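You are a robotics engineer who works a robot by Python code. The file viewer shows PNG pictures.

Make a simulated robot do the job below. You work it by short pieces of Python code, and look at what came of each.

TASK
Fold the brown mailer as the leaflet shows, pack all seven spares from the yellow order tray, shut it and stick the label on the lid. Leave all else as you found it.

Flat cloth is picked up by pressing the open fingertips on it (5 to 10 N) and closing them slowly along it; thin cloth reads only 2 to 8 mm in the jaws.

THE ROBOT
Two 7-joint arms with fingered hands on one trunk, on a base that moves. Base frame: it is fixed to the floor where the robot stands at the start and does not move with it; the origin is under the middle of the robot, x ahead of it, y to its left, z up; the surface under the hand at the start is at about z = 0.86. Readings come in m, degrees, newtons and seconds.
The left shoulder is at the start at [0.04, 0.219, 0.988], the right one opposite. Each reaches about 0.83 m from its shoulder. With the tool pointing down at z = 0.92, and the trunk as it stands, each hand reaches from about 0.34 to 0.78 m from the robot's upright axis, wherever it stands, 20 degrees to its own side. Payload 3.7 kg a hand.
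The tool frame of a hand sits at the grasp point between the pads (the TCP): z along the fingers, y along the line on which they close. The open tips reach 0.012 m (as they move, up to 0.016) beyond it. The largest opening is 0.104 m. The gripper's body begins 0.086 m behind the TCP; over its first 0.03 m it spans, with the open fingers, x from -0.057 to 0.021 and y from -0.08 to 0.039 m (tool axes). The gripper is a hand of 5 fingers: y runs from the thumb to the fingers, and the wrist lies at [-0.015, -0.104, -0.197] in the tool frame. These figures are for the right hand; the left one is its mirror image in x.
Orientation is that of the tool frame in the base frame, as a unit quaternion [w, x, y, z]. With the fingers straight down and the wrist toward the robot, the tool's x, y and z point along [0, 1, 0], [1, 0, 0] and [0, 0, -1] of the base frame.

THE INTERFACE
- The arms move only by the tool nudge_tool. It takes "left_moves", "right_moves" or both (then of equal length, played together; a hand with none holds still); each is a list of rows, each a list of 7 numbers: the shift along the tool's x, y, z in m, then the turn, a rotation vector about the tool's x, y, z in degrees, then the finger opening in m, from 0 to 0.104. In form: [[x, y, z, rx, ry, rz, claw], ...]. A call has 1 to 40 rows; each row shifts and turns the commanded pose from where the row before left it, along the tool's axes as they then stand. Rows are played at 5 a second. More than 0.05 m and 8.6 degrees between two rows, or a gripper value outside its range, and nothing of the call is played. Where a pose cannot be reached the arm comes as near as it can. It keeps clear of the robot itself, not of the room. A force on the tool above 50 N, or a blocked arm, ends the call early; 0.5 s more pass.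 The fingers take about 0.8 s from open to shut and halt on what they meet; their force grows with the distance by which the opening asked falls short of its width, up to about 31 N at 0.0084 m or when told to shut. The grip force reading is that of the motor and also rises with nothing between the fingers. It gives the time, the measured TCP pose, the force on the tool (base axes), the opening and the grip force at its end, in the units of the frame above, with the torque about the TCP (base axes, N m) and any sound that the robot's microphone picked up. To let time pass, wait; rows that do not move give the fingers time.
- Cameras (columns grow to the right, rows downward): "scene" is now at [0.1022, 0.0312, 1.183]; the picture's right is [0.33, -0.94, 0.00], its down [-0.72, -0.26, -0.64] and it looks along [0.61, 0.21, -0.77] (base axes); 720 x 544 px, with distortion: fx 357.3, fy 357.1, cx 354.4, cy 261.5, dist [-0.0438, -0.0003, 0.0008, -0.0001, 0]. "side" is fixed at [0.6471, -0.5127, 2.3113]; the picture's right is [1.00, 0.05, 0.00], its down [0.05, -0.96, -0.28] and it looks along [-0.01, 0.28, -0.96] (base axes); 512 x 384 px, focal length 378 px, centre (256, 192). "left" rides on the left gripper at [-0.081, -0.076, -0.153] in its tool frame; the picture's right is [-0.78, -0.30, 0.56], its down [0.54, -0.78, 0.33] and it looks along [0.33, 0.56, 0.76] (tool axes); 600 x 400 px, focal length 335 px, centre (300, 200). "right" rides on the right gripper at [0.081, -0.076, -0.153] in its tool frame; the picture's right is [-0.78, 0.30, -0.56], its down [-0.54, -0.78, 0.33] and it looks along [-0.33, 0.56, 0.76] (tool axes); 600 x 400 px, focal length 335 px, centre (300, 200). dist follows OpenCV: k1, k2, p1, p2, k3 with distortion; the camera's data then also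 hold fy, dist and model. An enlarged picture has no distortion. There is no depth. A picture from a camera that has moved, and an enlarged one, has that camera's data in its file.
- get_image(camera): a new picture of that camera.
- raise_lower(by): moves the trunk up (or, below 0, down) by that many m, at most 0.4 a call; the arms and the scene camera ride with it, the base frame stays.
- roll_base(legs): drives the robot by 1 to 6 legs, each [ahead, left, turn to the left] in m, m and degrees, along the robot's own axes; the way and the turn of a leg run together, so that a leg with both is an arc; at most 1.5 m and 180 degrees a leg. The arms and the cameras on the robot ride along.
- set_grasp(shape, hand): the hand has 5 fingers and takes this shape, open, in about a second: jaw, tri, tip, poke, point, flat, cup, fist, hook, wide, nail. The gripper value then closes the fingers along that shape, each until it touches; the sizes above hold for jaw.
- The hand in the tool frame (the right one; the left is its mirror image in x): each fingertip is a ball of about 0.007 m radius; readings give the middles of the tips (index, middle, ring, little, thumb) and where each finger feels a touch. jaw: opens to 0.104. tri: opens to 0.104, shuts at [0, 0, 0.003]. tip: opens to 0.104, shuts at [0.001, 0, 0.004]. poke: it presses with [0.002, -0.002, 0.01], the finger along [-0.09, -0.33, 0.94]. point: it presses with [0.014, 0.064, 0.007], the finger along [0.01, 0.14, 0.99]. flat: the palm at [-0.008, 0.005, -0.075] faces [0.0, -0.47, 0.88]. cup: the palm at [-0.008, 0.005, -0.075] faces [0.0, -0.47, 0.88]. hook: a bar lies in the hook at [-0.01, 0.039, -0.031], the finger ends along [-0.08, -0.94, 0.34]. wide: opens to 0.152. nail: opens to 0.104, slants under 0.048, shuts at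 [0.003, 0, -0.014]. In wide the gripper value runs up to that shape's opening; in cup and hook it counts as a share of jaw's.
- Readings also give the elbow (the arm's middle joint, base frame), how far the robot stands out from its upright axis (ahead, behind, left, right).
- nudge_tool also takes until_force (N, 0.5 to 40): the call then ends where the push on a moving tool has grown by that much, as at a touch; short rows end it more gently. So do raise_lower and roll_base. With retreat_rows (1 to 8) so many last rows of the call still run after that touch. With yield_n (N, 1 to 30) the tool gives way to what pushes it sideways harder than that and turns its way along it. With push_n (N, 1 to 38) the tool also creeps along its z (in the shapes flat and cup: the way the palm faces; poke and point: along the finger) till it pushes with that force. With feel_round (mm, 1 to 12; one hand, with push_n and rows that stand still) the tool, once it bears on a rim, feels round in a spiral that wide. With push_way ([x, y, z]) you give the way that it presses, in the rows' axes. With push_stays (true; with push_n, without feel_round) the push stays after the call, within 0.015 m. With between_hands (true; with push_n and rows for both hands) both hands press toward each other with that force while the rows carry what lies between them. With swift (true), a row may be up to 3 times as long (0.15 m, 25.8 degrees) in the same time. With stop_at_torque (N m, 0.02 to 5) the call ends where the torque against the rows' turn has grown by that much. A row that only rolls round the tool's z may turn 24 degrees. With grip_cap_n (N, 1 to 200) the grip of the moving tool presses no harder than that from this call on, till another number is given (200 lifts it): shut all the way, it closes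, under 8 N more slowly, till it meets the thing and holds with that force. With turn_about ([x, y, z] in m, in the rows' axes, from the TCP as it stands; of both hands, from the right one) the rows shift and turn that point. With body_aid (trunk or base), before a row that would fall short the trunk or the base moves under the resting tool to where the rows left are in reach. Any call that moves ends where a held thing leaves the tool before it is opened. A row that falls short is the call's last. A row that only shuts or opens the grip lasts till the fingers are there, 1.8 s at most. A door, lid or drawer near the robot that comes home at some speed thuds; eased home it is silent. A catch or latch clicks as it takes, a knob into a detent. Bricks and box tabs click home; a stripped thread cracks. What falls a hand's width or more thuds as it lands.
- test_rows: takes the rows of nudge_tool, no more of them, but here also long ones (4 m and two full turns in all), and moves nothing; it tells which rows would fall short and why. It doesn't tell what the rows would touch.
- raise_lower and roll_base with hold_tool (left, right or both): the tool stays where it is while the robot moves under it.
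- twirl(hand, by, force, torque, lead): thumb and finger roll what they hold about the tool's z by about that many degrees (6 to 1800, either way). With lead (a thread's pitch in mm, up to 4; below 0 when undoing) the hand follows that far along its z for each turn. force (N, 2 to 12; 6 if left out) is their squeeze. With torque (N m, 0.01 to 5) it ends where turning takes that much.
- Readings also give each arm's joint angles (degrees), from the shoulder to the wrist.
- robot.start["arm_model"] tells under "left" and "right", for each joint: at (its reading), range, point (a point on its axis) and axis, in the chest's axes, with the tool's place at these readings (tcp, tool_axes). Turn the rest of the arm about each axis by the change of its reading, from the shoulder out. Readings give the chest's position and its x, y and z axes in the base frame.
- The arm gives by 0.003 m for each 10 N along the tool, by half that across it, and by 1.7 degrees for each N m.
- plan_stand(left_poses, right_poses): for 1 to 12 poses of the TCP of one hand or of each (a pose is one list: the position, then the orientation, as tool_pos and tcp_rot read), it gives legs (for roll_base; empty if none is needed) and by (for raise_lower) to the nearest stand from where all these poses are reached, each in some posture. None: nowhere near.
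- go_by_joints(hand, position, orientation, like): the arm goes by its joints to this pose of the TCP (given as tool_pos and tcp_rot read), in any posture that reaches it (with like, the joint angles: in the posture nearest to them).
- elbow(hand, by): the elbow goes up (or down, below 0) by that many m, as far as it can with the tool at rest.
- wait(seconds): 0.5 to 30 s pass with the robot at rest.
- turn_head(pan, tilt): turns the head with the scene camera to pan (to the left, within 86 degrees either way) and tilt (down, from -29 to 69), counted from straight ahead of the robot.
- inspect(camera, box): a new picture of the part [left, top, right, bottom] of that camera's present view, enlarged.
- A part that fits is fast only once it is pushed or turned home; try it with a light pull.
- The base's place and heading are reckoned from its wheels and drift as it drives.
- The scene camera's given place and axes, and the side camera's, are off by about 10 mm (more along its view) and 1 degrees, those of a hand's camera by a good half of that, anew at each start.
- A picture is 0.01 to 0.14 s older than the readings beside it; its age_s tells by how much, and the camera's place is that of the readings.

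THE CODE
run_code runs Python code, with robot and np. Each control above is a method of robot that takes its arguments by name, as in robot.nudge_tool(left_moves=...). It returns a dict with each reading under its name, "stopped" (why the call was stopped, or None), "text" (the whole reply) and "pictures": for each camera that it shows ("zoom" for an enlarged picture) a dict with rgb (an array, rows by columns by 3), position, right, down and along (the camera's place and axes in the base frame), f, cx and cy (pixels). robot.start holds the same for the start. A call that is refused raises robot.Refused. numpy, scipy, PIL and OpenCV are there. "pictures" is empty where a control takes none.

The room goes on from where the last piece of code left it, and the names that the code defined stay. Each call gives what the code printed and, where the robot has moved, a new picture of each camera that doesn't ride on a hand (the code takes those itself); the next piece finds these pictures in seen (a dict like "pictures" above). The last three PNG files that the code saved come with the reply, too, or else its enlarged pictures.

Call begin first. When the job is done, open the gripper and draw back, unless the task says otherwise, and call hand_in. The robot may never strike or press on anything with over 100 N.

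Request:
begin()

```text
The code runs in /workdir/runs/start0.
clock: 0.0
left_tool_pos: [0.3422, 0.4173, 1.0532]
left_tcp_rot: [0.0, 0.707, 0.707, 0.0]
left_contact_force: [-0.9, -0.7, -0.4]
left_moment: [0.01, 0.02, -0.02]
left_opening: 0.1037
left_finger_force: 0.0
left_shape: jaw
left_fingertips: [[-0.0061, 0.0589, 0.0031], [0.0109, 0.0597, 0.0041], [0.0279, 0.0603, -0.0001], [0.0423, 0.0572, -0.0195], [0.0, -0.0588, 0.0016]]
left_joint angles: [1.7, 98.4, 47.5, 107.8, 100.2, -99.2, 24.1]
left_elbow: [0.0511, 0.5314, 1.0491]
right_tool_pos: [0.4244, 0.0095, 1.0783]
right_tcp_rot: [0.0, 0.707, 0.708, 0.0]
right_contact_force: [-0.2, -0.1, -0.5]
right_moment: [0.0, 0.02, 0.0]
right_opening: 0.1038
right_finger_force: 0.1
right_shape: jaw
right_fingertips: [[0.0061, 0.0578, 0.0031], [-0.0111, 0.0588, 0.004], [-0.028, 0.0586, 0.0], [-0.0425, 0.0567, -0.019], [0.0005, -0.0596, 0.0019]]
right_joint angles: [124.0, 14.5, -74.8, 91.6, -92.6, 104.5, -103.5]
right_elbow: [0.2985, -0.2794, 1.1687]
trunk travel left (down, up): [-0.225, 0.246]
robot x, y, heading: [0.0037, -0.001, 0.0]
stands out: [0.502, 0.428, 0.599, 0.343]
chest position: [0.0004, 0.0016, 0.9871]
chest axes: [[1.0, 0.0, -0.0004], [0.0, 1.0, -0.0019], [0.0004, 0.0019, 1.0]]
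head pan, tilt: [19.5, 50.0]
at 0 s; pictures: scene, side
```

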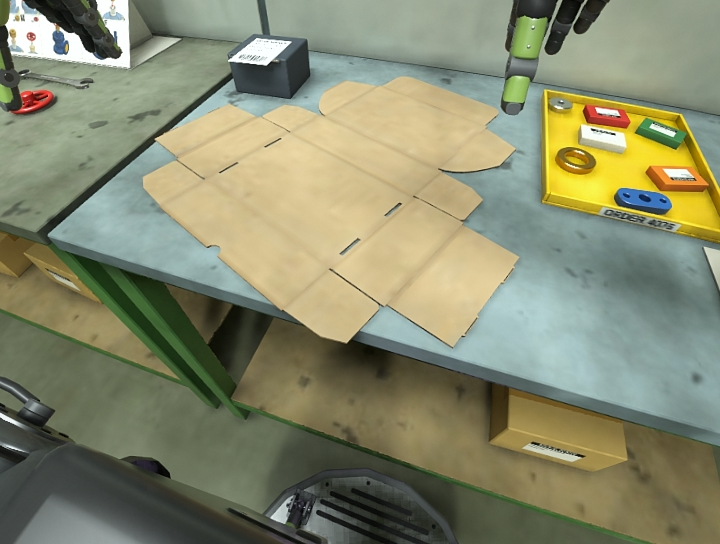

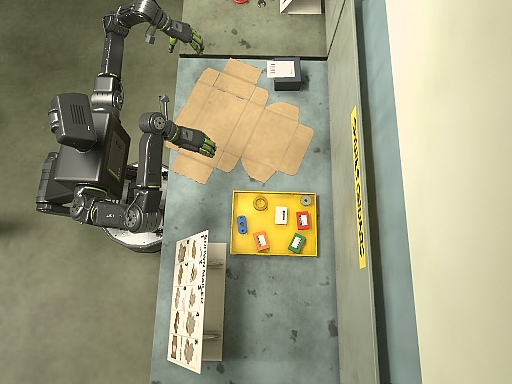

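```python
import inspect as _i
print(robot.start.keys())
print(robot.start["arm_model"])
print([m for m in dir(robot) if not m.startswith('_')])
r=robot.inspect(camera="side", box=[150,220,250,384])
r=robot.inspect(camera="side", box=[150,40,330,200])
r=robot.inspect(camera="side", box=[220,180,330,265])
print(r['text'])
print({k:v for k,v in r['pictures']['zoom'].items() if k!='rgb'})
```

```text
dict_keys(['stopped', 'text', 'clock', 'left_tool_pos', 'left_tcp_rot', 'left_contact_force', 'left_moment', 'left_opening', 'left_finger_force', 'left_shape', 'left_fingertips', 'left_joint angles', 'left_elbow', 'right_tool_pos', 'right_tcp_rot', 'right_contact_force', 'right_moment', 'right_opening', 'right_finger_force', 'right_shape', 'right_fingertips', 'right_joint angles', 'right_elbow', 'trunk travel left (down, up)', 'robot x, y, heading', 'stands out', 'chest position', 'chest axes', 'head pan, tilt', 'pictures', 'arm_model'])
{'left': {'at': [1.66, 98.4, 47.54, 107.77, 100.23, -99.16, 24.11], 'range': [[-66.0, 170.0], [-23.0, 147.0], [-147.0, 147.0], [2.0, 144.0], [-164.0, 164.0], [-115.0, 115.0], [-172.0, 172.0]], 'point': [[0.0396, 0.1487, 0.0009], [0.0396, 0.2172, 0.001], [0.0392, 0.3113, 0.0151], [0.0513, 0.5287, 0.0629], [0.1137, 0.5089, 0.1329], [0.2378, 0.4281, 0.266], [0.2709, 0.4282, 0.222]], 'axis': [[0.0, -1.0, -0.0019], [0.9996, -0.0001, 0.0293], [0.0043, -0.989, -0.148], [0.757, 0.0999, -0.6458], [-0.6236, 0.4059, -0.6681], [-0.3267, -0.9117, -0.249], [-0.6019, -0.0024, 0.7986]], 'slides': [False, False, False, False, False, False, False], 'tcp': [0.3423, 0.4137, 0.0687], 'tool_axes': [[0.0005, 1.0, 0.0034], [1.0, -0.0005, 0.0001], [0.0001, 0.0034, -1.0]]}, 'right': {'at': [123.96, 14.45, -74.81, 91.64, -92.58, 104.45, -103.49], 'range': [[-66.0, 170.0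], [-23.0, 147.0], [-147.0, 147.0], [2.0, 144.0], [-164.0, 164.0], [-115.0, 115.0], [-172.0, 172.0]], 'point': [[0.0396, -0.1525, 0.0003], [0.0396, -0.2211, 0.0002], [0.116, -0.2449, 0.0516], [0.2954, -0.2819, 0.1788], [0.3143, -0.1982, 0.2215], [0.3203, -0.0109, 0.2888], [0.3534, -0.0108, 0.2449]], 'axis': [[0.0, -1.0, -0.0019], [0.559, 0.0016, -0.8292], [0.803, -0.2506, 0.5408], [-0.5937, -0.2553, 0.7632], [0.0302, 0.9406, 0.3381], [-0.7766, 0.235, -0.5845], [0.6018, 0.0024, -0.7986]], 'slides': [False, False, False, False, False, False, False], 'tcp': [0.4247, 0.0047, 0.0916], 'tool_axes': [[0.0, 1.0, 0.003], [1.0, 0.0, 0.0], [0.0, 0.003, -1.0]]}}
['Refused', 'start']
4.52 times; it has an f, cx and cy of its own
{'position': array([ 0.6471, -0.5127,  2.3113]), 'right': array([0.9987, 0.0514, 0.    ]), 'down': array([ 0.0494, -0.9598, -0.2765]), 'along': array([-0.0142,  0.2761, -0.961 ]), 'f': 1708.6, 'cx': 170.2, 'cy': 54.2, 'age_s': 0.113}
at 0 s; pictures: 002_zoom.png, 003_zoom.png, 004_zoom.png
```

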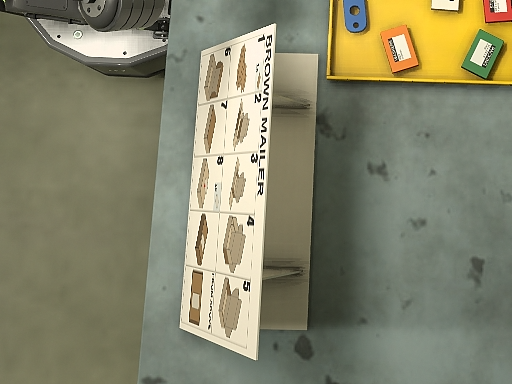

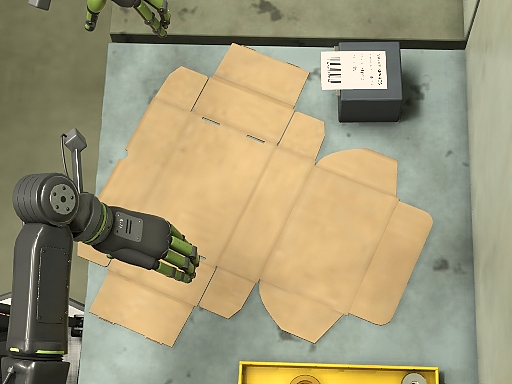

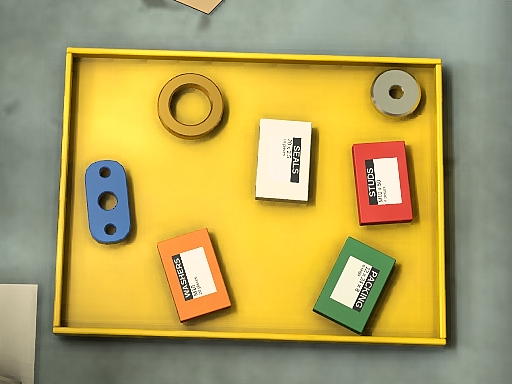

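```python
r=robot.turn_head(pan=-55, tilt=25)
print(r['text'])
```

```text
clock: 1.9
left_tool_pos: [0.342, 0.4171, 1.053]
left_tcp_rot: [0.0, 0.707, 0.707, -0.001]
left_contact_force: [0.3, 0.2, -0.3]
left_moment: [-0.04, 0.0, 0.0]
left_opening: 0.1037
left_finger_force: 0.1
left_shape: jaw
left_fingertips: [[-0.0061, 0.0589, 0.0031], [0.0109, 0.0597, 0.0041], [0.0279, 0.0603, -0.0001], [0.0423, 0.0572, -0.0195], [0.0, -0.0588, 0.0016]]
left_joint angles: [1.7, 98.3, 47.5, 107.8, 100.3, -99.2, 24.2]
left_elbow: [0.0511, 0.5314, 1.0491]
right_tool_pos: [0.4242, 0.0094, 1.0786]
right_tcp_rot: [0.0, 0.707, 0.708, -0.001]
right_contact_force: [0.0, 0.4, -0.1]
right_moment: [0.04, 0.0, -0.02]
right_opening: 0.1038
right_finger_force: 0.1
right_shape: jaw
right_fingertips: [[0.0061, 0.0578, 0.0031], [-0.0111, 0.0588, 0.004], [-0.028, 0.0586, 0.0], [-0.0425, 0.0567, -0.019], [0.0005, -0.0596, 0.0019]]
right_joint angles: [124.0, 14.4, -74.8, 91.6, -92.5, 104.5, -103.5]
right_elbow: [0.298, -0.2822, 1.1683]
trunk travel left (down, up): [-0.225, 0.246]
robot x, y, heading: [0.0037, -0.001, 0.0]
stands out: [0.501, 0.428, 0.599, 0.343]
chest position: [0.0004, 0.0016, 0.9871]
chest axes: [[1.0, 0.0, -0.0004], [0.0, 1.0, -0.0019], [0.0004, 0.0019, 1.0]]
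head pan, tilt: [-55.1, 25.0]
at 2 s; pictures: scene, side
```

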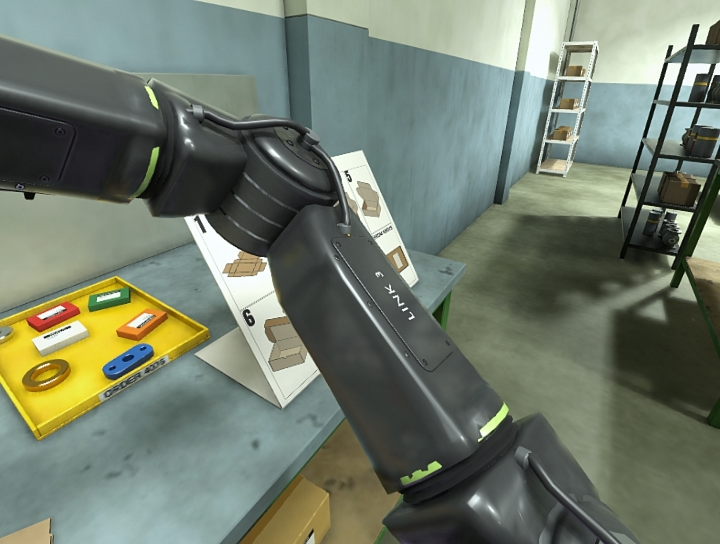

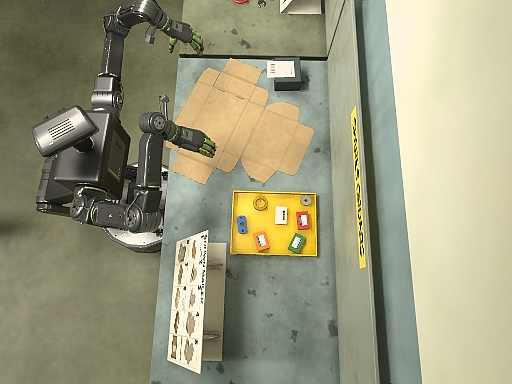

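```python
import cv2, time
from PIL import Image
from scipy.spatial.transform import Rotation as Rot
np.set_printoptions(precision=4, suppress=True, linewidth=160)
S={'last':r}
def q2R(q): return Rot.from_quat([q[1],q[2],q[3],q[0]]).as_matrix()
def R2q(R):
    q=Rot.from_matrix(R).as_quat(); return [float(q[3]),float(q[0]),float(q[1]),float(q[2])]
def upd(r):
    if 'left_tool_pos' in r: S['last']=r
    return r
def pose(h):
    r=S['last']; return np.array(r[h+'_tool_pos']), q2R(r[h+'_tcp_rot'])
def brief(r=None,hands=('left','right')):
    r=r or S['last']
    print('t',r['clock'],'stopped:',r['stopped'])
    for h in hands:
        R=q2R(r[h+'_tcp_rot'])
        print(' ',h,r[h+'_tool_pos'],'y',R[:,1].round(2),'z',R[:,2].round(2),'F',r[h+'_contact_force'],'open',r[h+'_opening'],'gf',r[h+'_finger_force'],'J',r[h+'_joint angles'],'el',r[h+'_elbow'])
    known=('clock','left_','right_','trunk','robot x','stands','chest','head pan','at ')
    for l in r['text'].split('\n'):
        if not l.startswith(known) or 'touch' in l: print('  >',l)
def save(p,name,scale=1):
    im=Image.fromarray(np.asarray(p['rgb'] if isinstance(p,dict) else p).astype(np.uint8))
    if scale!=1: im=im.resize((int(im.width*scale),int(im.height*scale)),Image.LANCZOS)
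    im.save(name)
r=upd(robot.elbow(hand='right',by=-0.2)); brief()
print(seen['scene'].keys())
```

```text
t 2.6 stopped: None
  left [0.3424, 0.4172, 1.0528] y [ 1. -0. -0.] z [-0. -0. -1.] F [-0.6, 0.4, 0.2] open 0.1037 gf 0.0 J [1.7, 98.5, 47.6, 107.7, 100.3, -99.2, 24.1] el [0.0511, 0.5314, 1.0491]
  right [0.4245, 0.0095, 1.0787] y [1. 0. 0.] z [ 0.  0. -1.] F [-0.3, -0.2, 0.1] open 0.1038 gf 0.0 J [115.2, 11.1, -62.9, 91.5, -102.0, 114.4, -104.9] el [0.318, -0.2634, 1.1301]
  > right hand out of reach, approached as far as the arm can: row 1
dict_keys(['position', 'right', 'down', 'along', 'f', 'cx', 'cy', 'fy', 'dist', 'model', 'age_s', 'rgb'])
at 3 s; pictures: scene, side
```

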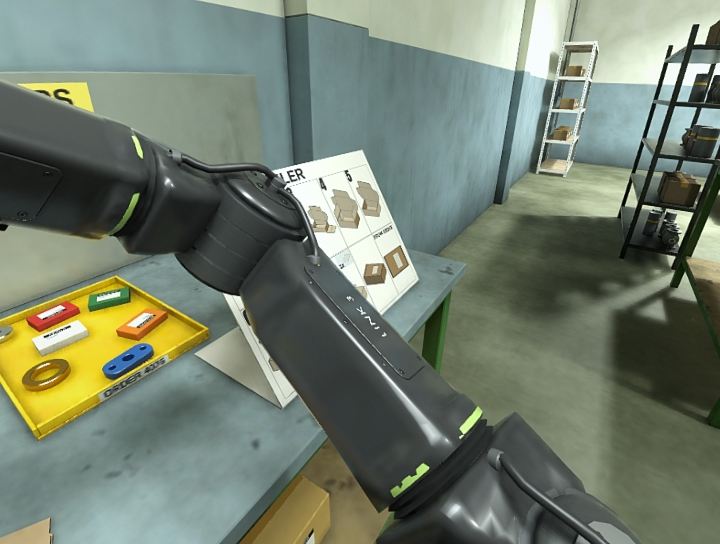

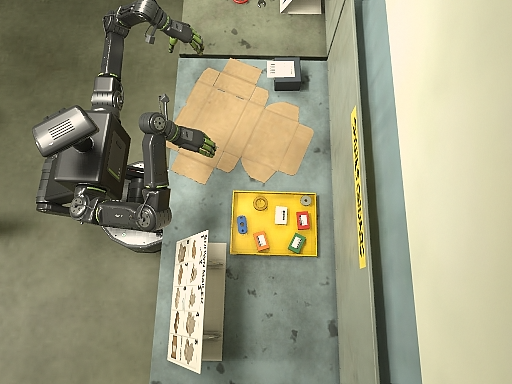

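```python
def rows_to(p0,R0,p1,R1,claw,step=0.04,ang=7.5,n=None):
    p0=np.array(p0,float);p1=np.array(p1,float)
    rv=Rot.from_matrix(R0.T@R1).as_rotvec()
    if n is None:
        n=max(1,int(np.ceil(max(np.linalg.norm(p1-p0)/step,np.degrees(np.linalg.norm(rv))/ang)-1e-9)))
    rows=[];R=R0
    for i in range(n):
        d=R.T@((p1-p0)/n)
        rows.append([*map(float,d),*map(float,np.degrees(rv/n)),float(claw)])
        R=R@Rot.from_rotvec(rv/n).as_matrix()
    return rows
CL={'left':0.104,'right':0.104}
RD=np.array([[0,1,0],[1,0,0],[0,0,-1]],float).T
r=upd(robot.roll_base(legs=[[-0.25,0,0]])); brief()
p,R=pose('right')
rows=rows_to(p,R,p+[-0.03,-0.36,0.0],R,0.104)
print(robot.test_rows(right_moves=rows)['text'])
r=upd(robot.nudge_tool(right_moves=rows)); brief()
```

```text
t 4.9 stopped: None
  left [0.0935, 0.4161, 1.0535] y [ 1. -0. -0.] z [-0. -0. -1.] F [-1.2, -0.3, -0.1] open 0.1037 gf 0.0 J [1.7, 98.5, 47.6, 107.7, 100.3, -99.2, 24.1] el [-0.1982, 0.5307, 1.0482]
  right [0.1746, 0.0074, 1.0792] y [1. 0. 0.] z [ 0. -0. -1.] F [0.3, 0.2, 0.8] open 0.1038 gf 0.0 J [115.2, 11.1, -63.1, 91.4, -102.0, 114.4, -105.0] el [0.0709, -0.2644, 1.1315]
every row is in reach
right fingertips at the last pose, as now bent (base frame): [[0.203, -0.347, 1.076], [0.204, -0.364, 1.075], [0.203, -0.381, 1.08], [0.201, -0.396, 1.099], [0.086, -0.353, 1.078]]
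t 7.5 stopped: None
  left [0.0933, 0.4171, 1.0539] y [ 1. -0. -0.] z [-0. -0. -1.] F [0.4, -0.3, -0.4] open 0.1037 gf 0.1 J [1.7, 98.4, 47.6, 107.5, 100.3, -99.3, 24.0] el [-0.1974, 0.5297, 1.0467]
  right [0.1441, -0.3516, 1.0817] y [1. 0. 0.] z [ 0.  0. -1.] F [-0.7, 0.0, -0.2] open 0.104 gf 0.0 J [129.5, 69.4, -77.9, 102.9, -85.8, 103.9, -145.9] el [-0.1133, -0.5063, 1.0739]
  > right joints allow a turn about the tool's z of: [100.0, -20.0]
at 8 s; pictures: scene, side
```

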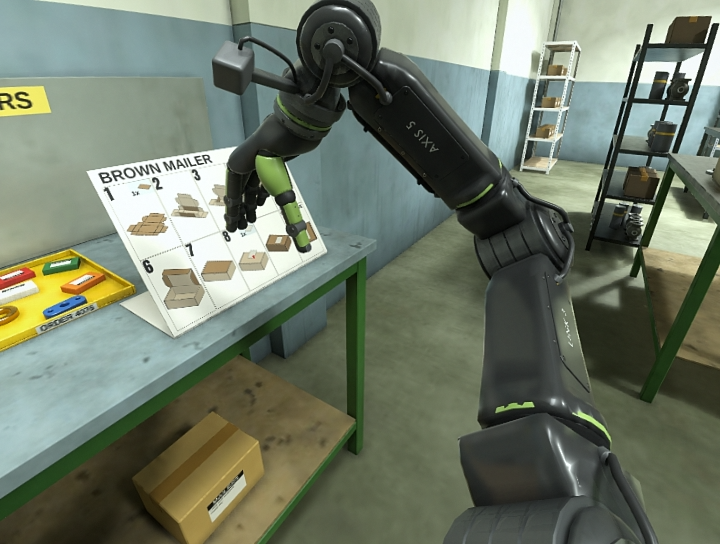

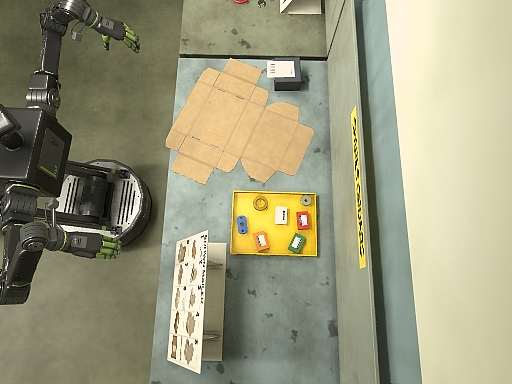

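```python
r=upd(robot.roll_base(legs=[[0,-0.5,0]])); brief()
r=upd(robot.turn_head(pan=-3, tilt=22))
```

```text
t 10.6 stopped: None
  left [0.0935, -0.0781, 1.0542] y [ 1. -0. -0.] z [-0. -0. -1.] F [0.6, 0.1, 0.2] open 0.1037 gf 0.0 J [1.7, 98.4, 47.6, 107.5, 100.3, -99.3, 24.0] el [-0.1967, 0.0327, 1.0473]
  right [0.1442, -0.8478, 1.0813] y [1. 0. 0.] z [ 0. -0. -1.] F [0.1, 0.3, 0.1] open 0.104 gf 0.0 J [129.5, 69.4, -77.9, 102.9, -85.8, 103.9, -146.0] el [-0.1158, -1.0049, 1.0745]
at 12 s; pictures: scene, side
```

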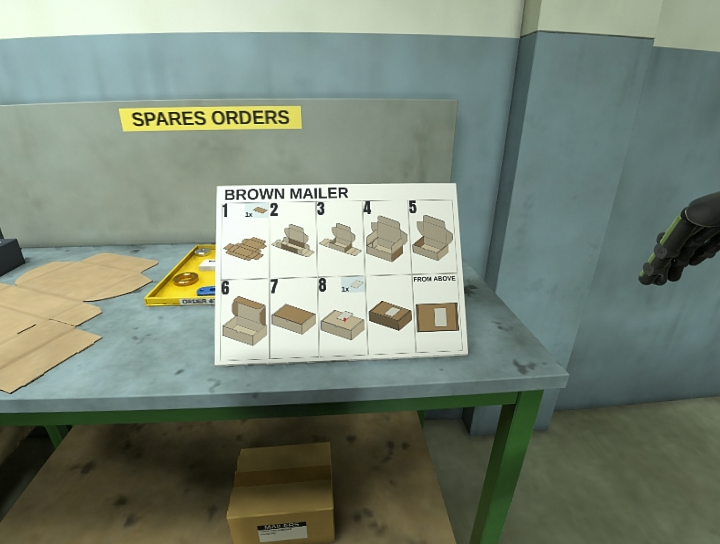

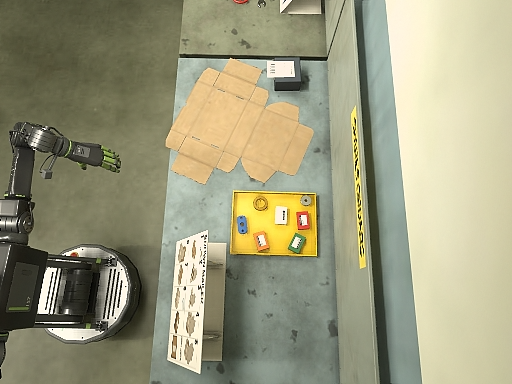

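```python
r=robot.inspect(camera="scene", box=[212,195,332,285])
r=robot.inspect(camera="scene", box=[345,195,465,285])
r=robot.inspect(camera="scene", box=[212,272,332,362])
```

```text
at 12 s; pictures: 016_zoom.png, 017_zoom.png, 018_zoom.png
```

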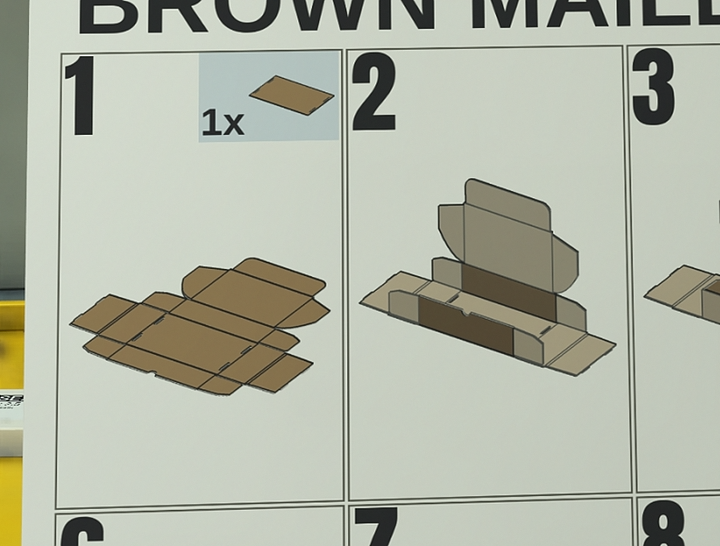

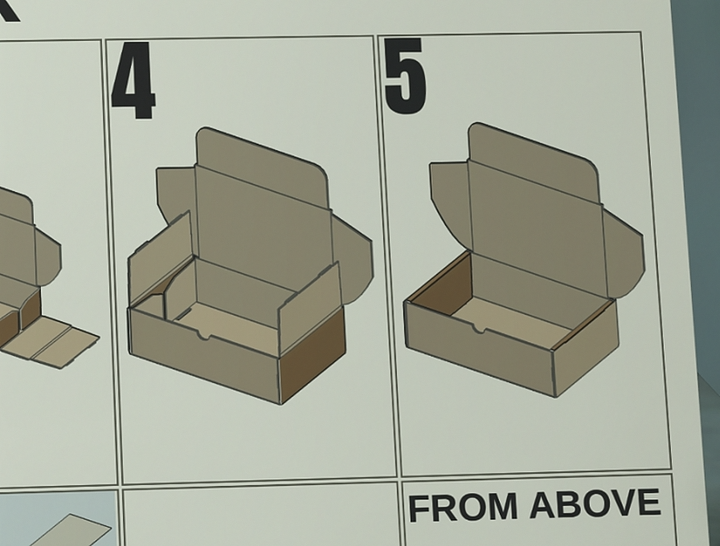

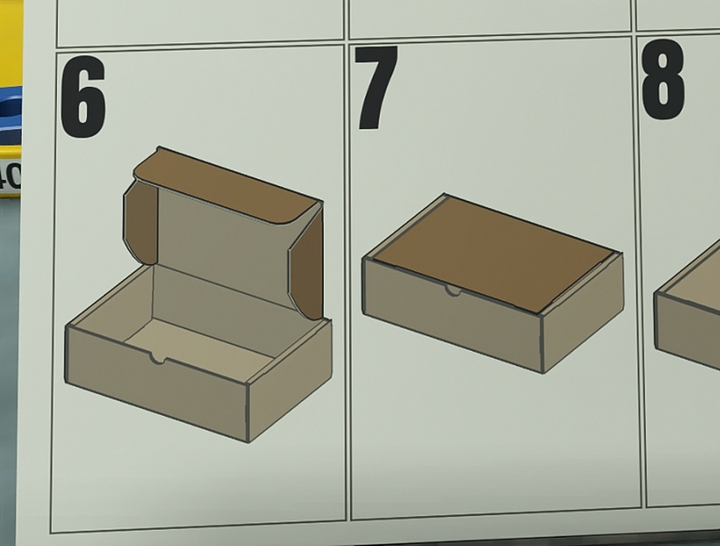

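```python
r=robot.inspect(camera="scene", box=[315,272,465,362])
r=robot.inspect(camera="scene", box=[268,205,368,275])
r=robot.inspect(camera="side", box=[150,50,330,190]); Z0=r['pictures']['zoom']
```

```text
at 12 s; pictures: 019_zoom.png, 020_zoom.png, 021_zoom.png
```

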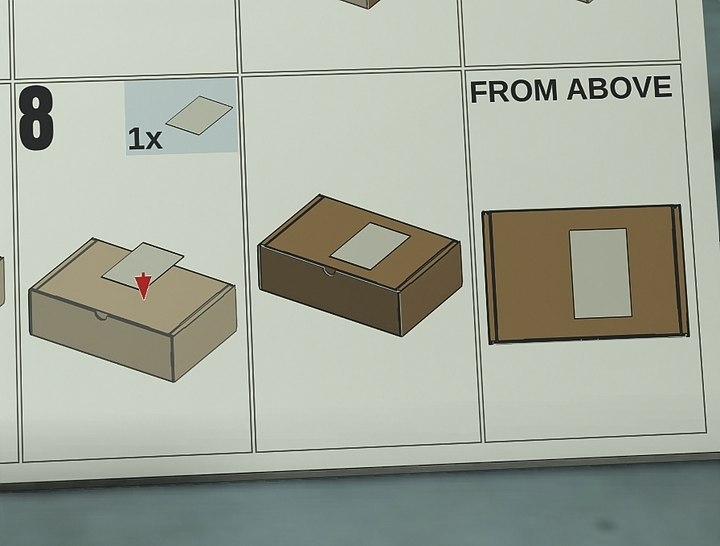

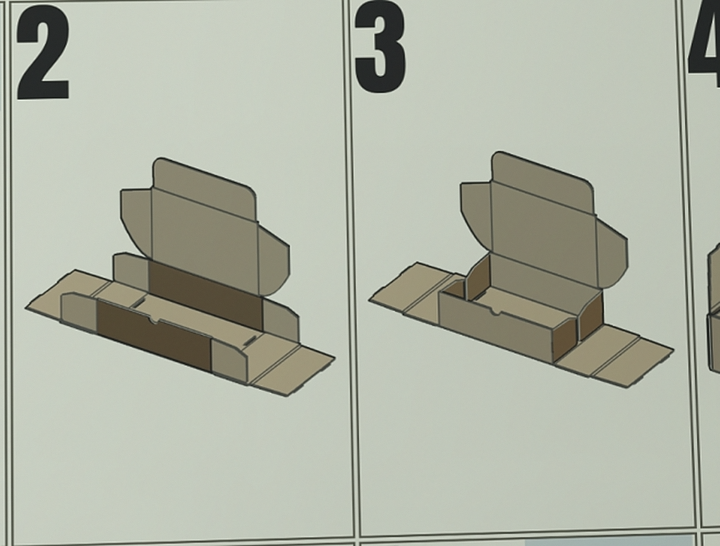

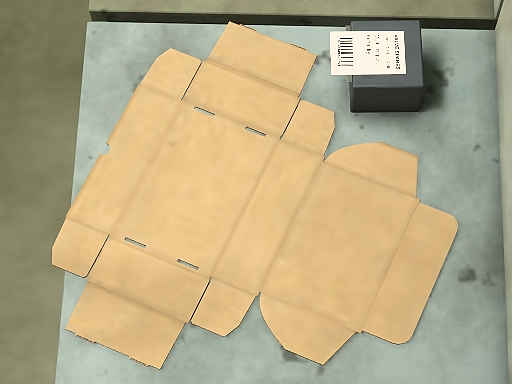

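```python
r=robot.inspect(camera="scene", box=[405,290,469,345]); LAB_TOP=r['pictures']['zoom']
r=robot.inspect(camera="scene", box=[360,290,420,340])
r=robot.inspect(camera="scene", box=[360,210,420,268])
```

```text
at 12 s; pictures: 022_zoom.png, 023_zoom.png, 024_zoom.png
```

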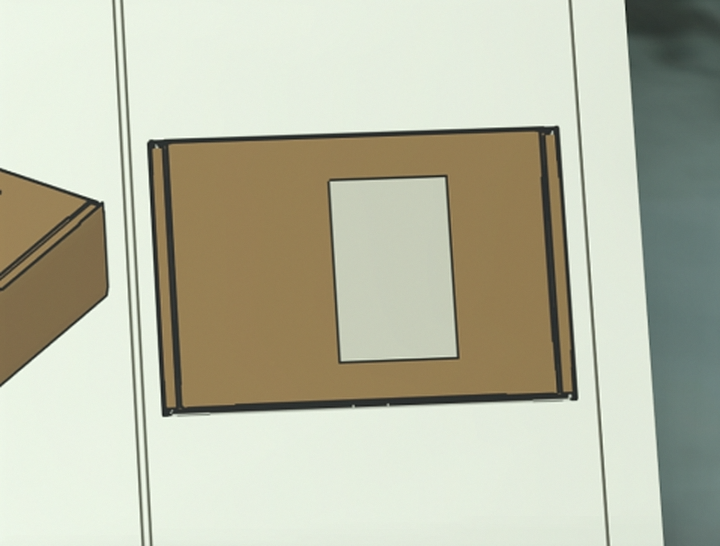

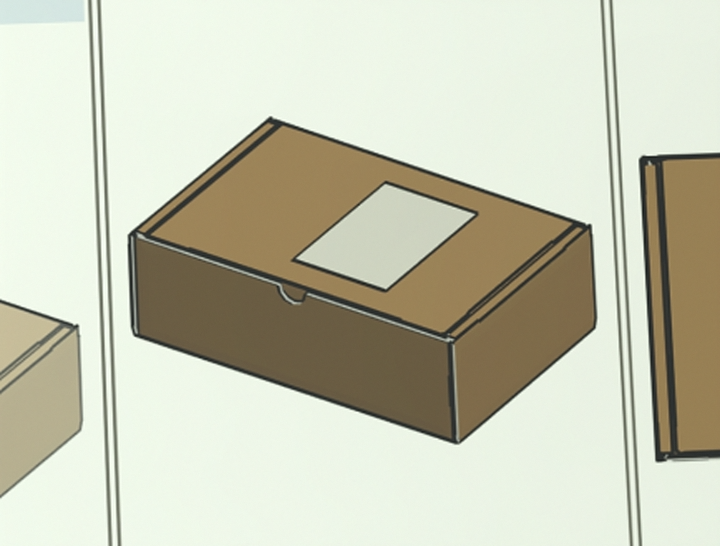

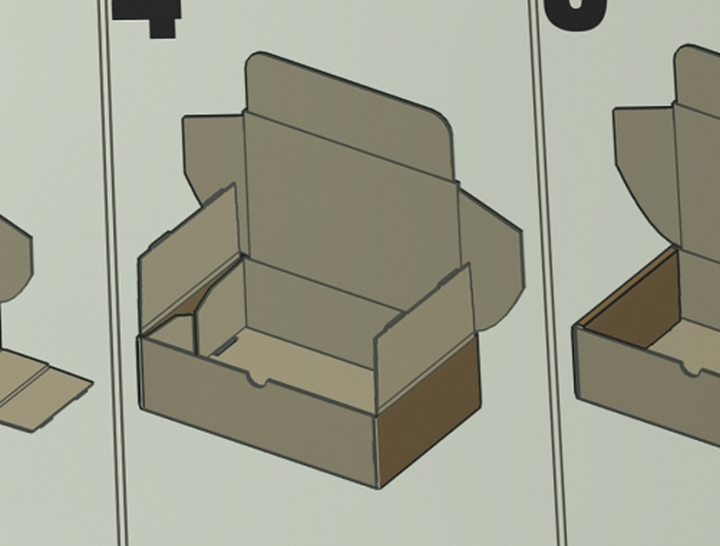

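```python
def ray(P,uv):
    uv=np.atleast_2d(np.array(uv,float))
    f=P['f']; fy=P.get('fy',f)
    if P.get('dist') is not None:
        K=np.array([[f,0,P['cx']],[0,fy,P['cy']],[0,0,1]])
        n=cv2.undistortPoints(uv.reshape(-1,1,2),K,np.array(P['dist'],float)).reshape(-1,2)
    else: n=np.c_[(uv[:,0]-P['cx'])/f,(uv[:,1]-P['cy'])/fy]
    d=n[:,:1]*np.array(P['right'])+n[:,1:]*np.array(P['down'])+np.array(P['along'])
    return d/np.linalg.norm(d,axis=1,keepdims=True)
def onz(P,uv,z):
    d=ray(P,uv); o=np.array(P['position']); return o+d*((z-o[2])/d[:,2:3])
def proj(P,X):
    X=np.atleast_2d(np.array(X,float))-np.array(P['position'])
    c=np.c_[X@np.array(P['right']),X@np.array(P['down']),X@np.array(P['along'])]
    x=c[:,0]/c[:,2];y=c[:,1]/c[:,2]
    if P.get('dist') is not None:
        k1,k2,p1,p2,k3=P['dist'];r2=x*x+y*y;k=1+k1*r2+k2*r2**2+k3*r2**3
        x,y=x*k+2*p1*x*y+p2*(r2+2*x*x), y*k+p1*(r2+2*y*y)+2*p2*x*y
    return np.c_[x*P['f']+P['cx'],y*P.get('fy',P['f'])+P['cy']]
def tri(obs):
    A=np.zeros((3,3));b=np.zeros(3);L=[]
    for P,uv in obs:
        d=ray(P,uv)[0];o=np.array(P['position']);M=np.eye(3)-np.outer(d,d);A+=M;b+=M@o;L.append((M,o))
    X=np.linalg.solve(A,b); return X,[round(float(np.linalg.norm(M@(X-o))),4) for M,o in L]
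pts={'baseFL':(182,100),'baseBL':(281,138),'baseBR':(211,279),'baseFR':(110,235),'frontL':(139,83),'frontR':(66,217),'lidhL':(326,160),'lidhR':(259,293),'lidtL':(418,199),'lidtR':(361,331),'sideLF':(230,22),'sideLB':(320,54),'sideRF':(66,330),'sideRB':(160,368),'tblFL':(87,23),'tblF2':(55,380),'tblBL':(497,25)}
for k,v in pts.items(): print(k,onz(Z0,v,0.86)[0])
r=upd(robot.roll_base(legs=[[0,0.68,0]]))
r=upd(robot.turn_head(pan=0, tilt=35)); brief(); print(r['robot x, y, heading'])
```

```text
baseFL [0.4148 0.3709 0.86  ]
baseBL [0.5751 0.3118 0.86  ]
baseBR [0.4834 0.0699 0.86  ]
baseFR [0.3246 0.1336 0.86  ]
frontL [0.3439 0.3979 0.86  ]
frontR [0.2544 0.16   0.86  ]
lidhL [0.6471 0.2772 0.86  ]
lidhR [0.5568 0.0511 0.86  ]
lidtL [0.7913 0.2179 0.86  ]
lidtR [ 0.7113 -0.0011  0.86  ]
sideLF [0.4806 0.5175 0.86  ]
sideLB [0.6291 0.4656 0.86  ]
sideRF [ 0.2752 -0.022   0.86  ]
sideRB [ 0.4194 -0.0735  0.86  ]
tblFL [0.2493 0.5037 0.86  ]
tblF2 [ 0.2679 -0.0997  0.86  ]
tblBL [0.9129 0.5341 0.86  ]
t 17.4 stopped: None
  left [0.1007, 0.5907, 1.0537] y [ 1.   -0.01  0.  ] z [ 0.  0. -1.] F [0.4, -0.7, 0.1] open 0.1037 gf 0.0 J [1.7, 98.4, 47.6, 107.5, 100.3, -99.3, 24.0] el [-0.1885, 0.7085, 1.0475]
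  right [0.1462, -0.1792, 1.0801] y [ 1.   -0.01  0.  ] z [ 0. -0. -1.] F [1.2, -1.0, 0.5] open 0.104 gf 0.1 J [129.5, 69.4, -77.9, 102.9, -85.9, 103.9, -146.0] el [-0.1108, -0.3328, 1.0756]
[-0.2391, 0.1721, -0.5]
at 17 s; pictures: scene, side
```

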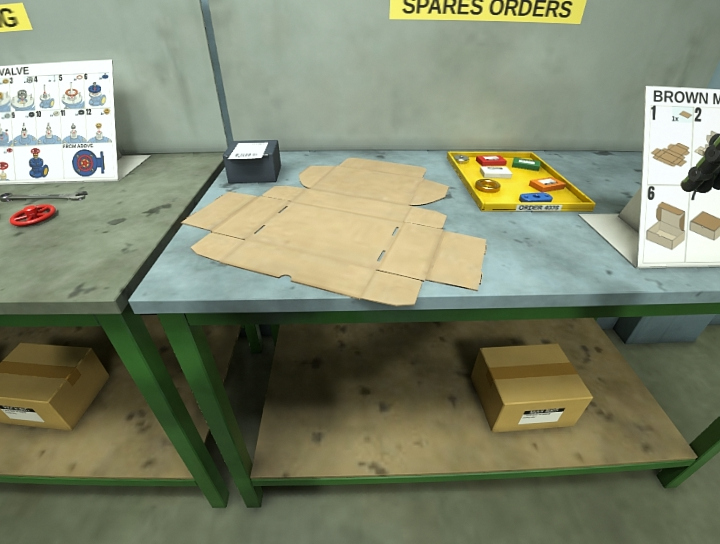

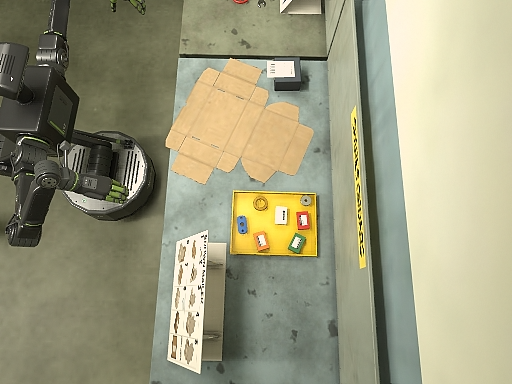

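```python
r=upd(robot.raise_lower(by=0.17))
r=upd(robot.roll_base(legs=[[0.2,0.0,0.5]]))
r=upd(robot.turn_head(pan=0, tilt=50)); brief(); print(r['robot x, y, heading'], r['trunk travel left (down, up)'], r['chest position'])
```

```text
t 23.4 stopped: None
  left [0.2939, 0.591, 1.2238] y [ 1.   -0.01 -0.  ] z [-0. -0. -1.] F [-0.5, 0.8, -0.2] open 0.1037 gf 0.0 J [2.3, 98.6, 46.9, 107.5, 100.4, -99.1, 23.9] el [0.0059, 0.7106, 1.2217]
  right [0.3461, -0.1766, 1.2492] y [ 1. -0. -0.] z [-0. -0. -1.] F [-0.1, 0.6, 0.1] open 0.104 gf 0.0 J [129.0, 69.4, -77.3, 102.9, -86.0, 104.0, -146.0] el [0.0883, -0.3323, 1.2434]
[-0.0499, 0.1754, -0.1] [-0.394, 0.078] [-0.0482, 0.177, 1.155]
at 23 s; pictures: scene, side
```

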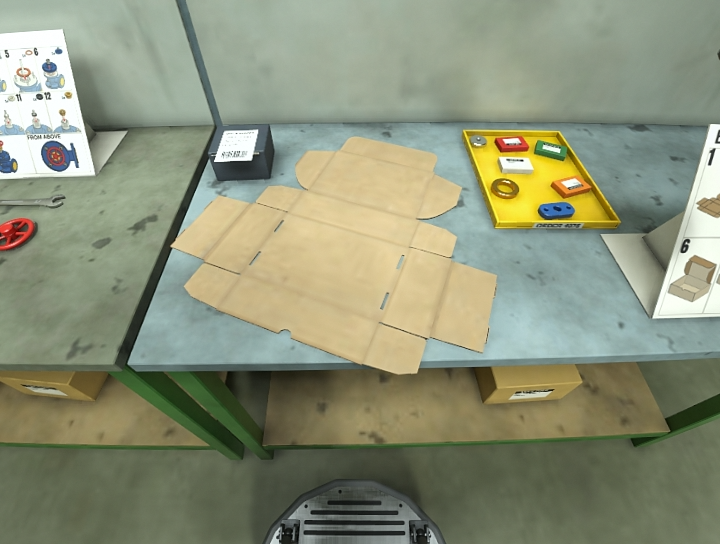

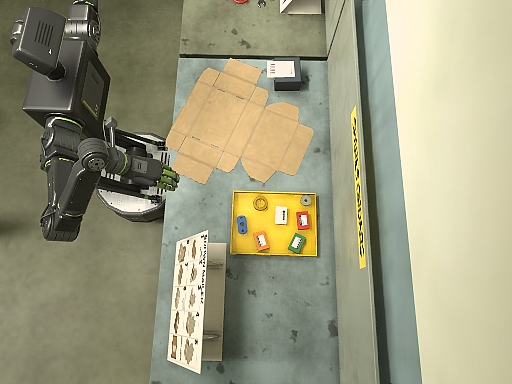

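```python
A1=robot.inspect(camera="scene", box=[340,240,520,385])['pictures']['zoom']
A2=robot.inspect(camera="scene", box=[160,180,340,345])['pictures']['zoom']
A3=robot.inspect(camera="scene", box=[280,120,480,260])['pictures']['zoom']
```

```text
at 23 s; pictures: 032_zoom.png, 033_zoom.png, 034_zoom.png
```

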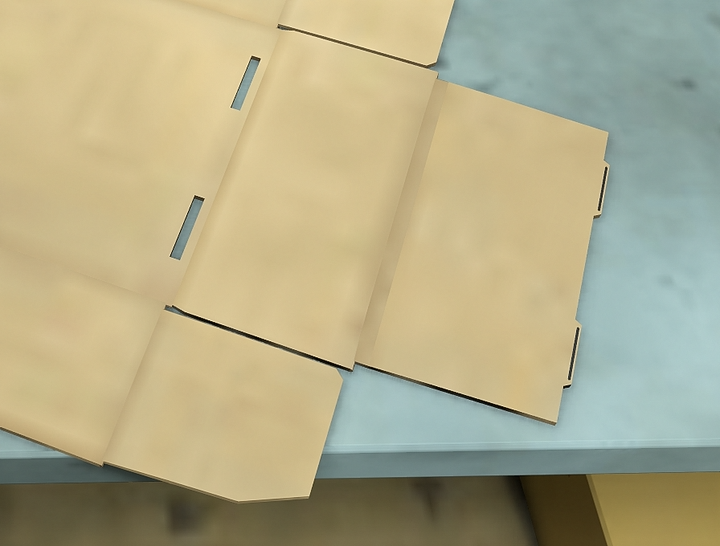

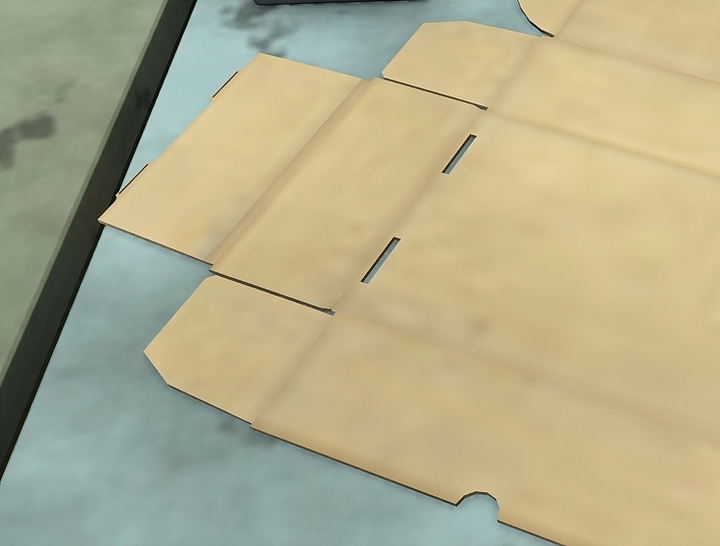

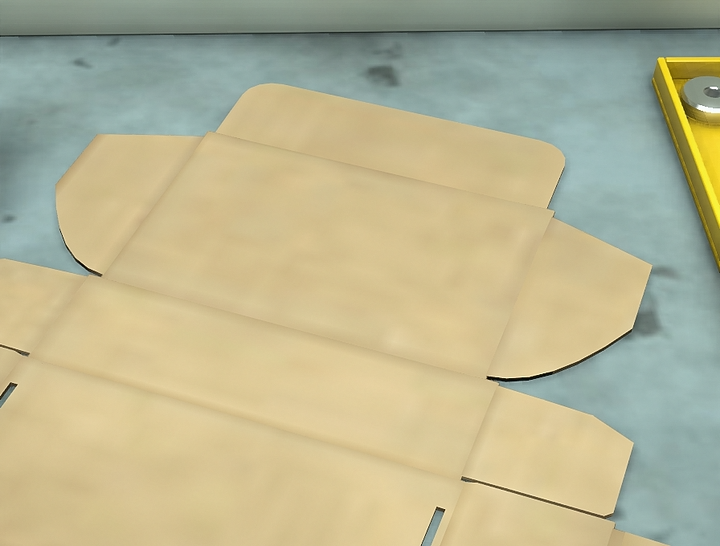

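```python
def boxframe(c,deg):
    t=np.radians(deg); return np.array(c,float), np.array([[np.cos(t),-np.sin(t),0],[np.sin(t),np.cos(t),0],[0,0,1]])
def ortho(Ps,c,deg,ur,vr,z,res=0.0006,grid=0.02):
    c,B=boxframe([c[0],c[1],z],deg)
    us=np.arange(ur[1],ur[0],-res); vs=np.arange(vr[1],vr[0],-res)
    U,V=np.meshgrid(us,vs,indexing='ij')
    X=c+U.reshape(-1,1)*B[:,0]+V.reshape(-1,1)*B[:,1]
    out=np.zeros(U.shape+(3,),np.uint8)
    for P in Ps:
        uv=proj(P,X).reshape(U.shape+(2,)).astype(np.float32)
        h,w=P['rgb'].shape[:2]
        m=(uv[...,0]>=0)&(uv[...,0]<w-1)&(uv[...,1]>=0)&(uv[...,1]<h-1)
        im=cv2.remap(np.ascontiguousarray(P['rgb']),uv[...,0],uv[...,1],cv2.INTER_CUBIC); out[m]=im[m]
    if grid:
        for u in np.arange(np.ceil(ur[0]/grid)*grid,ur[1],grid):
            y=int(round((ur[1]-u)/res)); cv2.line(out,(0,y),(8,y),(255,0,0),1); cv2.putText(out,'%d'%round(u*1000),(10,y+4),0,0.35,(255,0,0),1)
            for v in np.arange(np.ceil(vr[0]/grid)*grid,vr[1],grid):
                x=int(round((vr[1]-v)/res)); cv2.circle(out,(x,y),1,(0,0,255),-1)
        for v in np.arange(np.ceil(vr[0]/grid)*grid,vr[1],grid):
            x=int(round((vr[1]-v)/res)); cv2.line(out,(x,0),(x,8),(255,0,0),1); cv2.putText(out,'%d'%round(v*1000),(x-12,20),0,0.33,(255,0,0),1)
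    return out
SC=seen['scene']
for nm,P,uvs in [('slotsR',A1,[(256,58),(236,110),(199,197),(175,260)]),('slotsL',A2,[(473,135),(446,173),(397,238),(364,282)])]:
    print(nm,onz(P,uvs,0.863))
sl=np.r_[onz(A1,[(256,58),(236,110),(199,197),(175,260)],0.863),onz(A2,[(473,135),(446,173),(397,238),(364,282)],0.863)]
c=sl.mean(0); d=sl[4:].mean(0)-sl[:4].mean(0); ang=np.degrees(np.arctan2(d[1],d[0]))-90; print(c,ang,np.linalg.norm(d))
save(ortho([SC,A1,A2,A3],c,ang,(-0.2,0.44),(-0.32,0.32),0.863),'o1.png')
print(onz(Z0,[(195,108),(215,114),(246,128),(266,134),(125,239),(145,245),(178,261),(198,267)],0.863).mean(0))
save(ortho([Z0],(0.4485,0.2215),-20.5,(-0.2,0.44),(-0.32,0.32),0.863),'o2.png')
```

```text
slotsR [[0.4802 0.0863 0.863 ]
 [0.4479 0.0987 0.863 ]
 [0.3982 0.1193 0.863 ]
 [0.3652 0.1317 0.863 ]]
slotsL [[0.5733 0.315  0.863 ]
 [0.5411 0.3268 0.863 ]
 [0.4901 0.3471 0.863 ]
 [0.4583 0.3597 0.863 ]]
[0.4693 0.2231 0.863 ] -22.142887111971774 0.24631859331575334
[0.45   0.2214 0.863 ]
at 23 s; pictures: o1.png, o2.png
```

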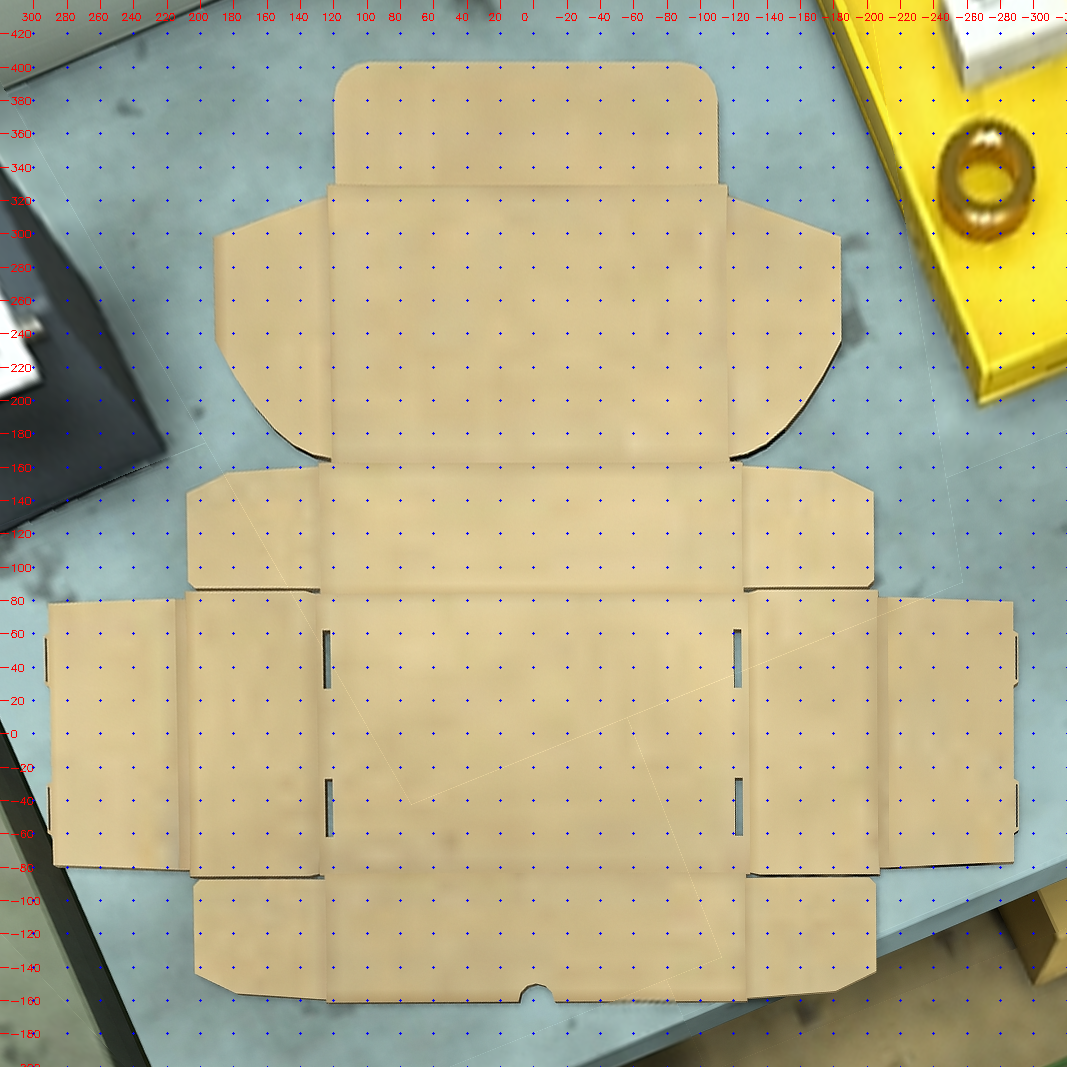

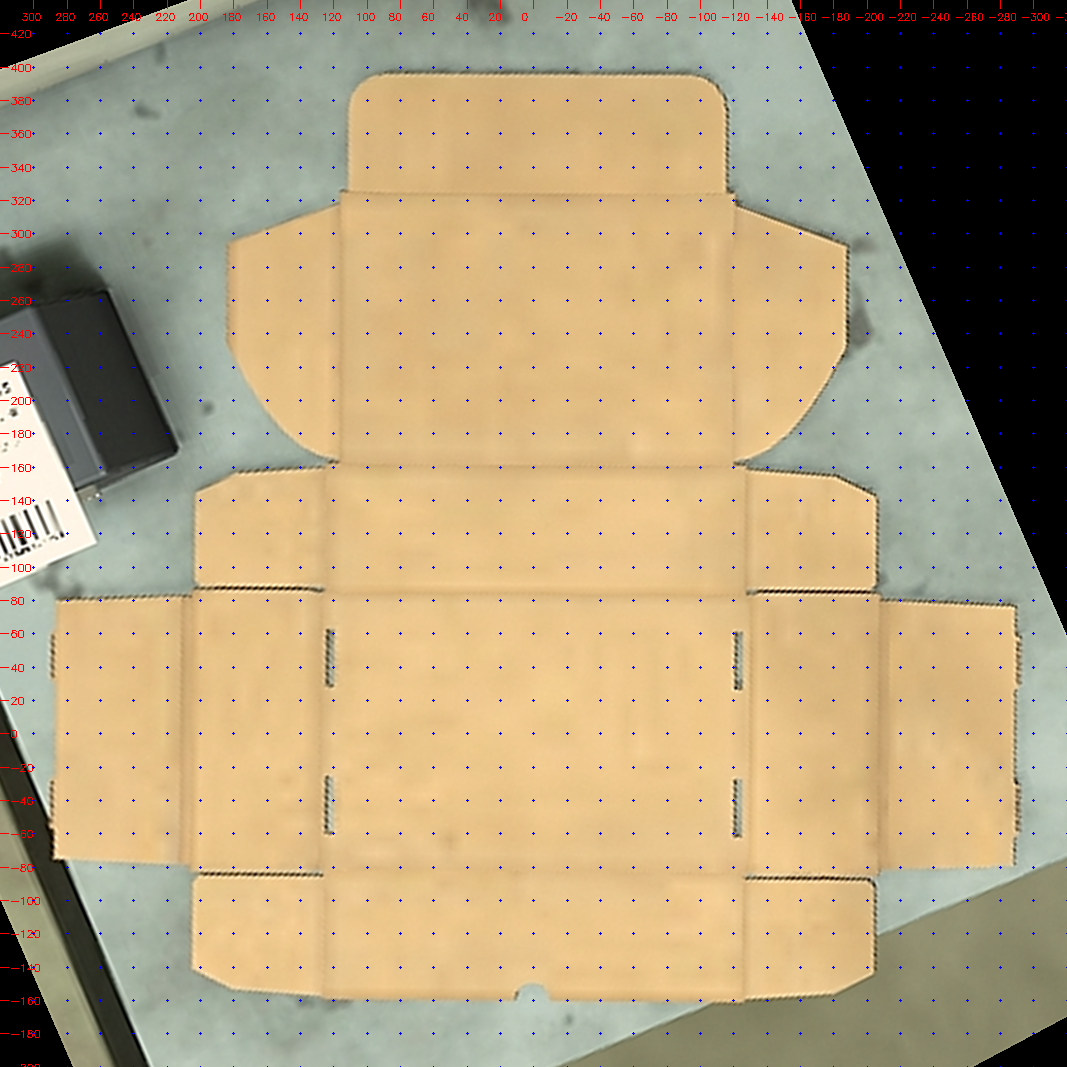

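```python
def Rz(d): return Rot.from_euler('z',d,degrees=True).as_matrix()
def Rax(ax,d): ax=np.array(ax,float); return Rot.from_rotvec(ax/np.linalg.norm(ax)*np.radians(d)).as_matrix()
def TR(yaw=0,pitch=0,roll=0):
    # yaw: heading of tool y; pitch>0: fingers lean forward (toward heading); roll>0: fingers lean to the left of heading
    return Rz(yaw)@Rax([0,1,0],-pitch)@Rax([1,0,0],roll)@RD
CMD={h:pose(h) for h in ('left','right')}
def sync(h=None):
    for k in ([h] if h else ['left','right']): CMD[k]=pose(k)
def path_rows(h,wps,step=0.04,ang=7.5):
    p,R=CMD[h]; rows=[]; cl=CL[h]
    for w in wps:
        p1=p if w[0] is None else np.array(w[0],float); R1=R if len(w)<2 or w[1] is None else w[1]
        if len(w)>2 and w[2] is not None: cl=w[2]
        rows+=rows_to(p,R,p1,R1,cl,step,ang); p,R=p1,R1
    return rows,(p,R),cl
def bad(r): return r['stopped'] is not None or 'out of reach' in r['text'] or 'short' in r['text']
def mv(h,wps,step=0.04,ang=7.5,quiet=False,test=True,hold=0,**kw):
    rows,end,cl=path_rows(h,wps,step,ang)
    rows+=[[0,0,0,0,0,0,cl]]*hold
    if test:
        t=robot.test_rows(**{h+'_moves':rows[:40]})['text']
        if not t.startswith('every row'): print('TEST',h,t); raise RuntimeError('unreachable')
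    for i in range(0,len(rows),40):
        r=upd(robot.nudge_tool(**{h+'_moves':rows[i:i+40]},**kw))
        if bad(r): break
    CL[h]=cl
    if bad(r) or 'push_n' in kw or 'yield_n' in kw: sync(h)
    else: CMD[h]=end
    if not quiet or bad(r): brief(r,(h,))
    return r
def tips(h,r=None):
    r=r or S['last']; p=np.array(r[h+'_tool_pos']);R=q2R(r[h+'_tcp_rot']); return p+np.array(r[h+'_fingertips'])@R.T
def shape(h,s):
    r=upd(robot.set_grasp(shape=s,hand=h)); CL[h]=0.152 if s=='wide' else 0.104; return r
def img(c): return robot.get_image(camera=c)['pictures'][c]
def zoom(c,box): return robot.inspect(camera=c,box=[int(b) for b in box])['pictures']['zoom']
r=mv('right',[((0.40,0.14,1.08),TR(90))])
```

```text
TEST right right hand would fall short: row 8, 9, 10, 11, 12, 13 (row 8: joint 7 at its end (1 is at the shoulder); short by 0.004 m and 1.0 degrees; another posture of the arm reaches the last pose; with body_aid the robot looks for a place from which the rows are in reach)
right fingertips at the last pose, as now bent (base frame): [[0.395, 0.198, 1.078], [0.412, 0.199, 1.077], [0.429, 0.199, 1.081], [0.444, 0.197, 1.1], [0.401, 0.081, 1.079]]
Traceback (most recent call last):
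  File "code13", line 38, in <module>
    r=mv('right',[((0.40,0.14,1.08),TR(90))])
  File "code13", line 23, in mv
    if not t.startswith('every row'): print('TEST',h,t); raise RuntimeError('unreachable')
                                                         ^^^^^^^^^^^^^^^^^^^^^^^^^^^^^^^^^
RuntimeError: unreachable
at 23 s; pictures: scene, side
```

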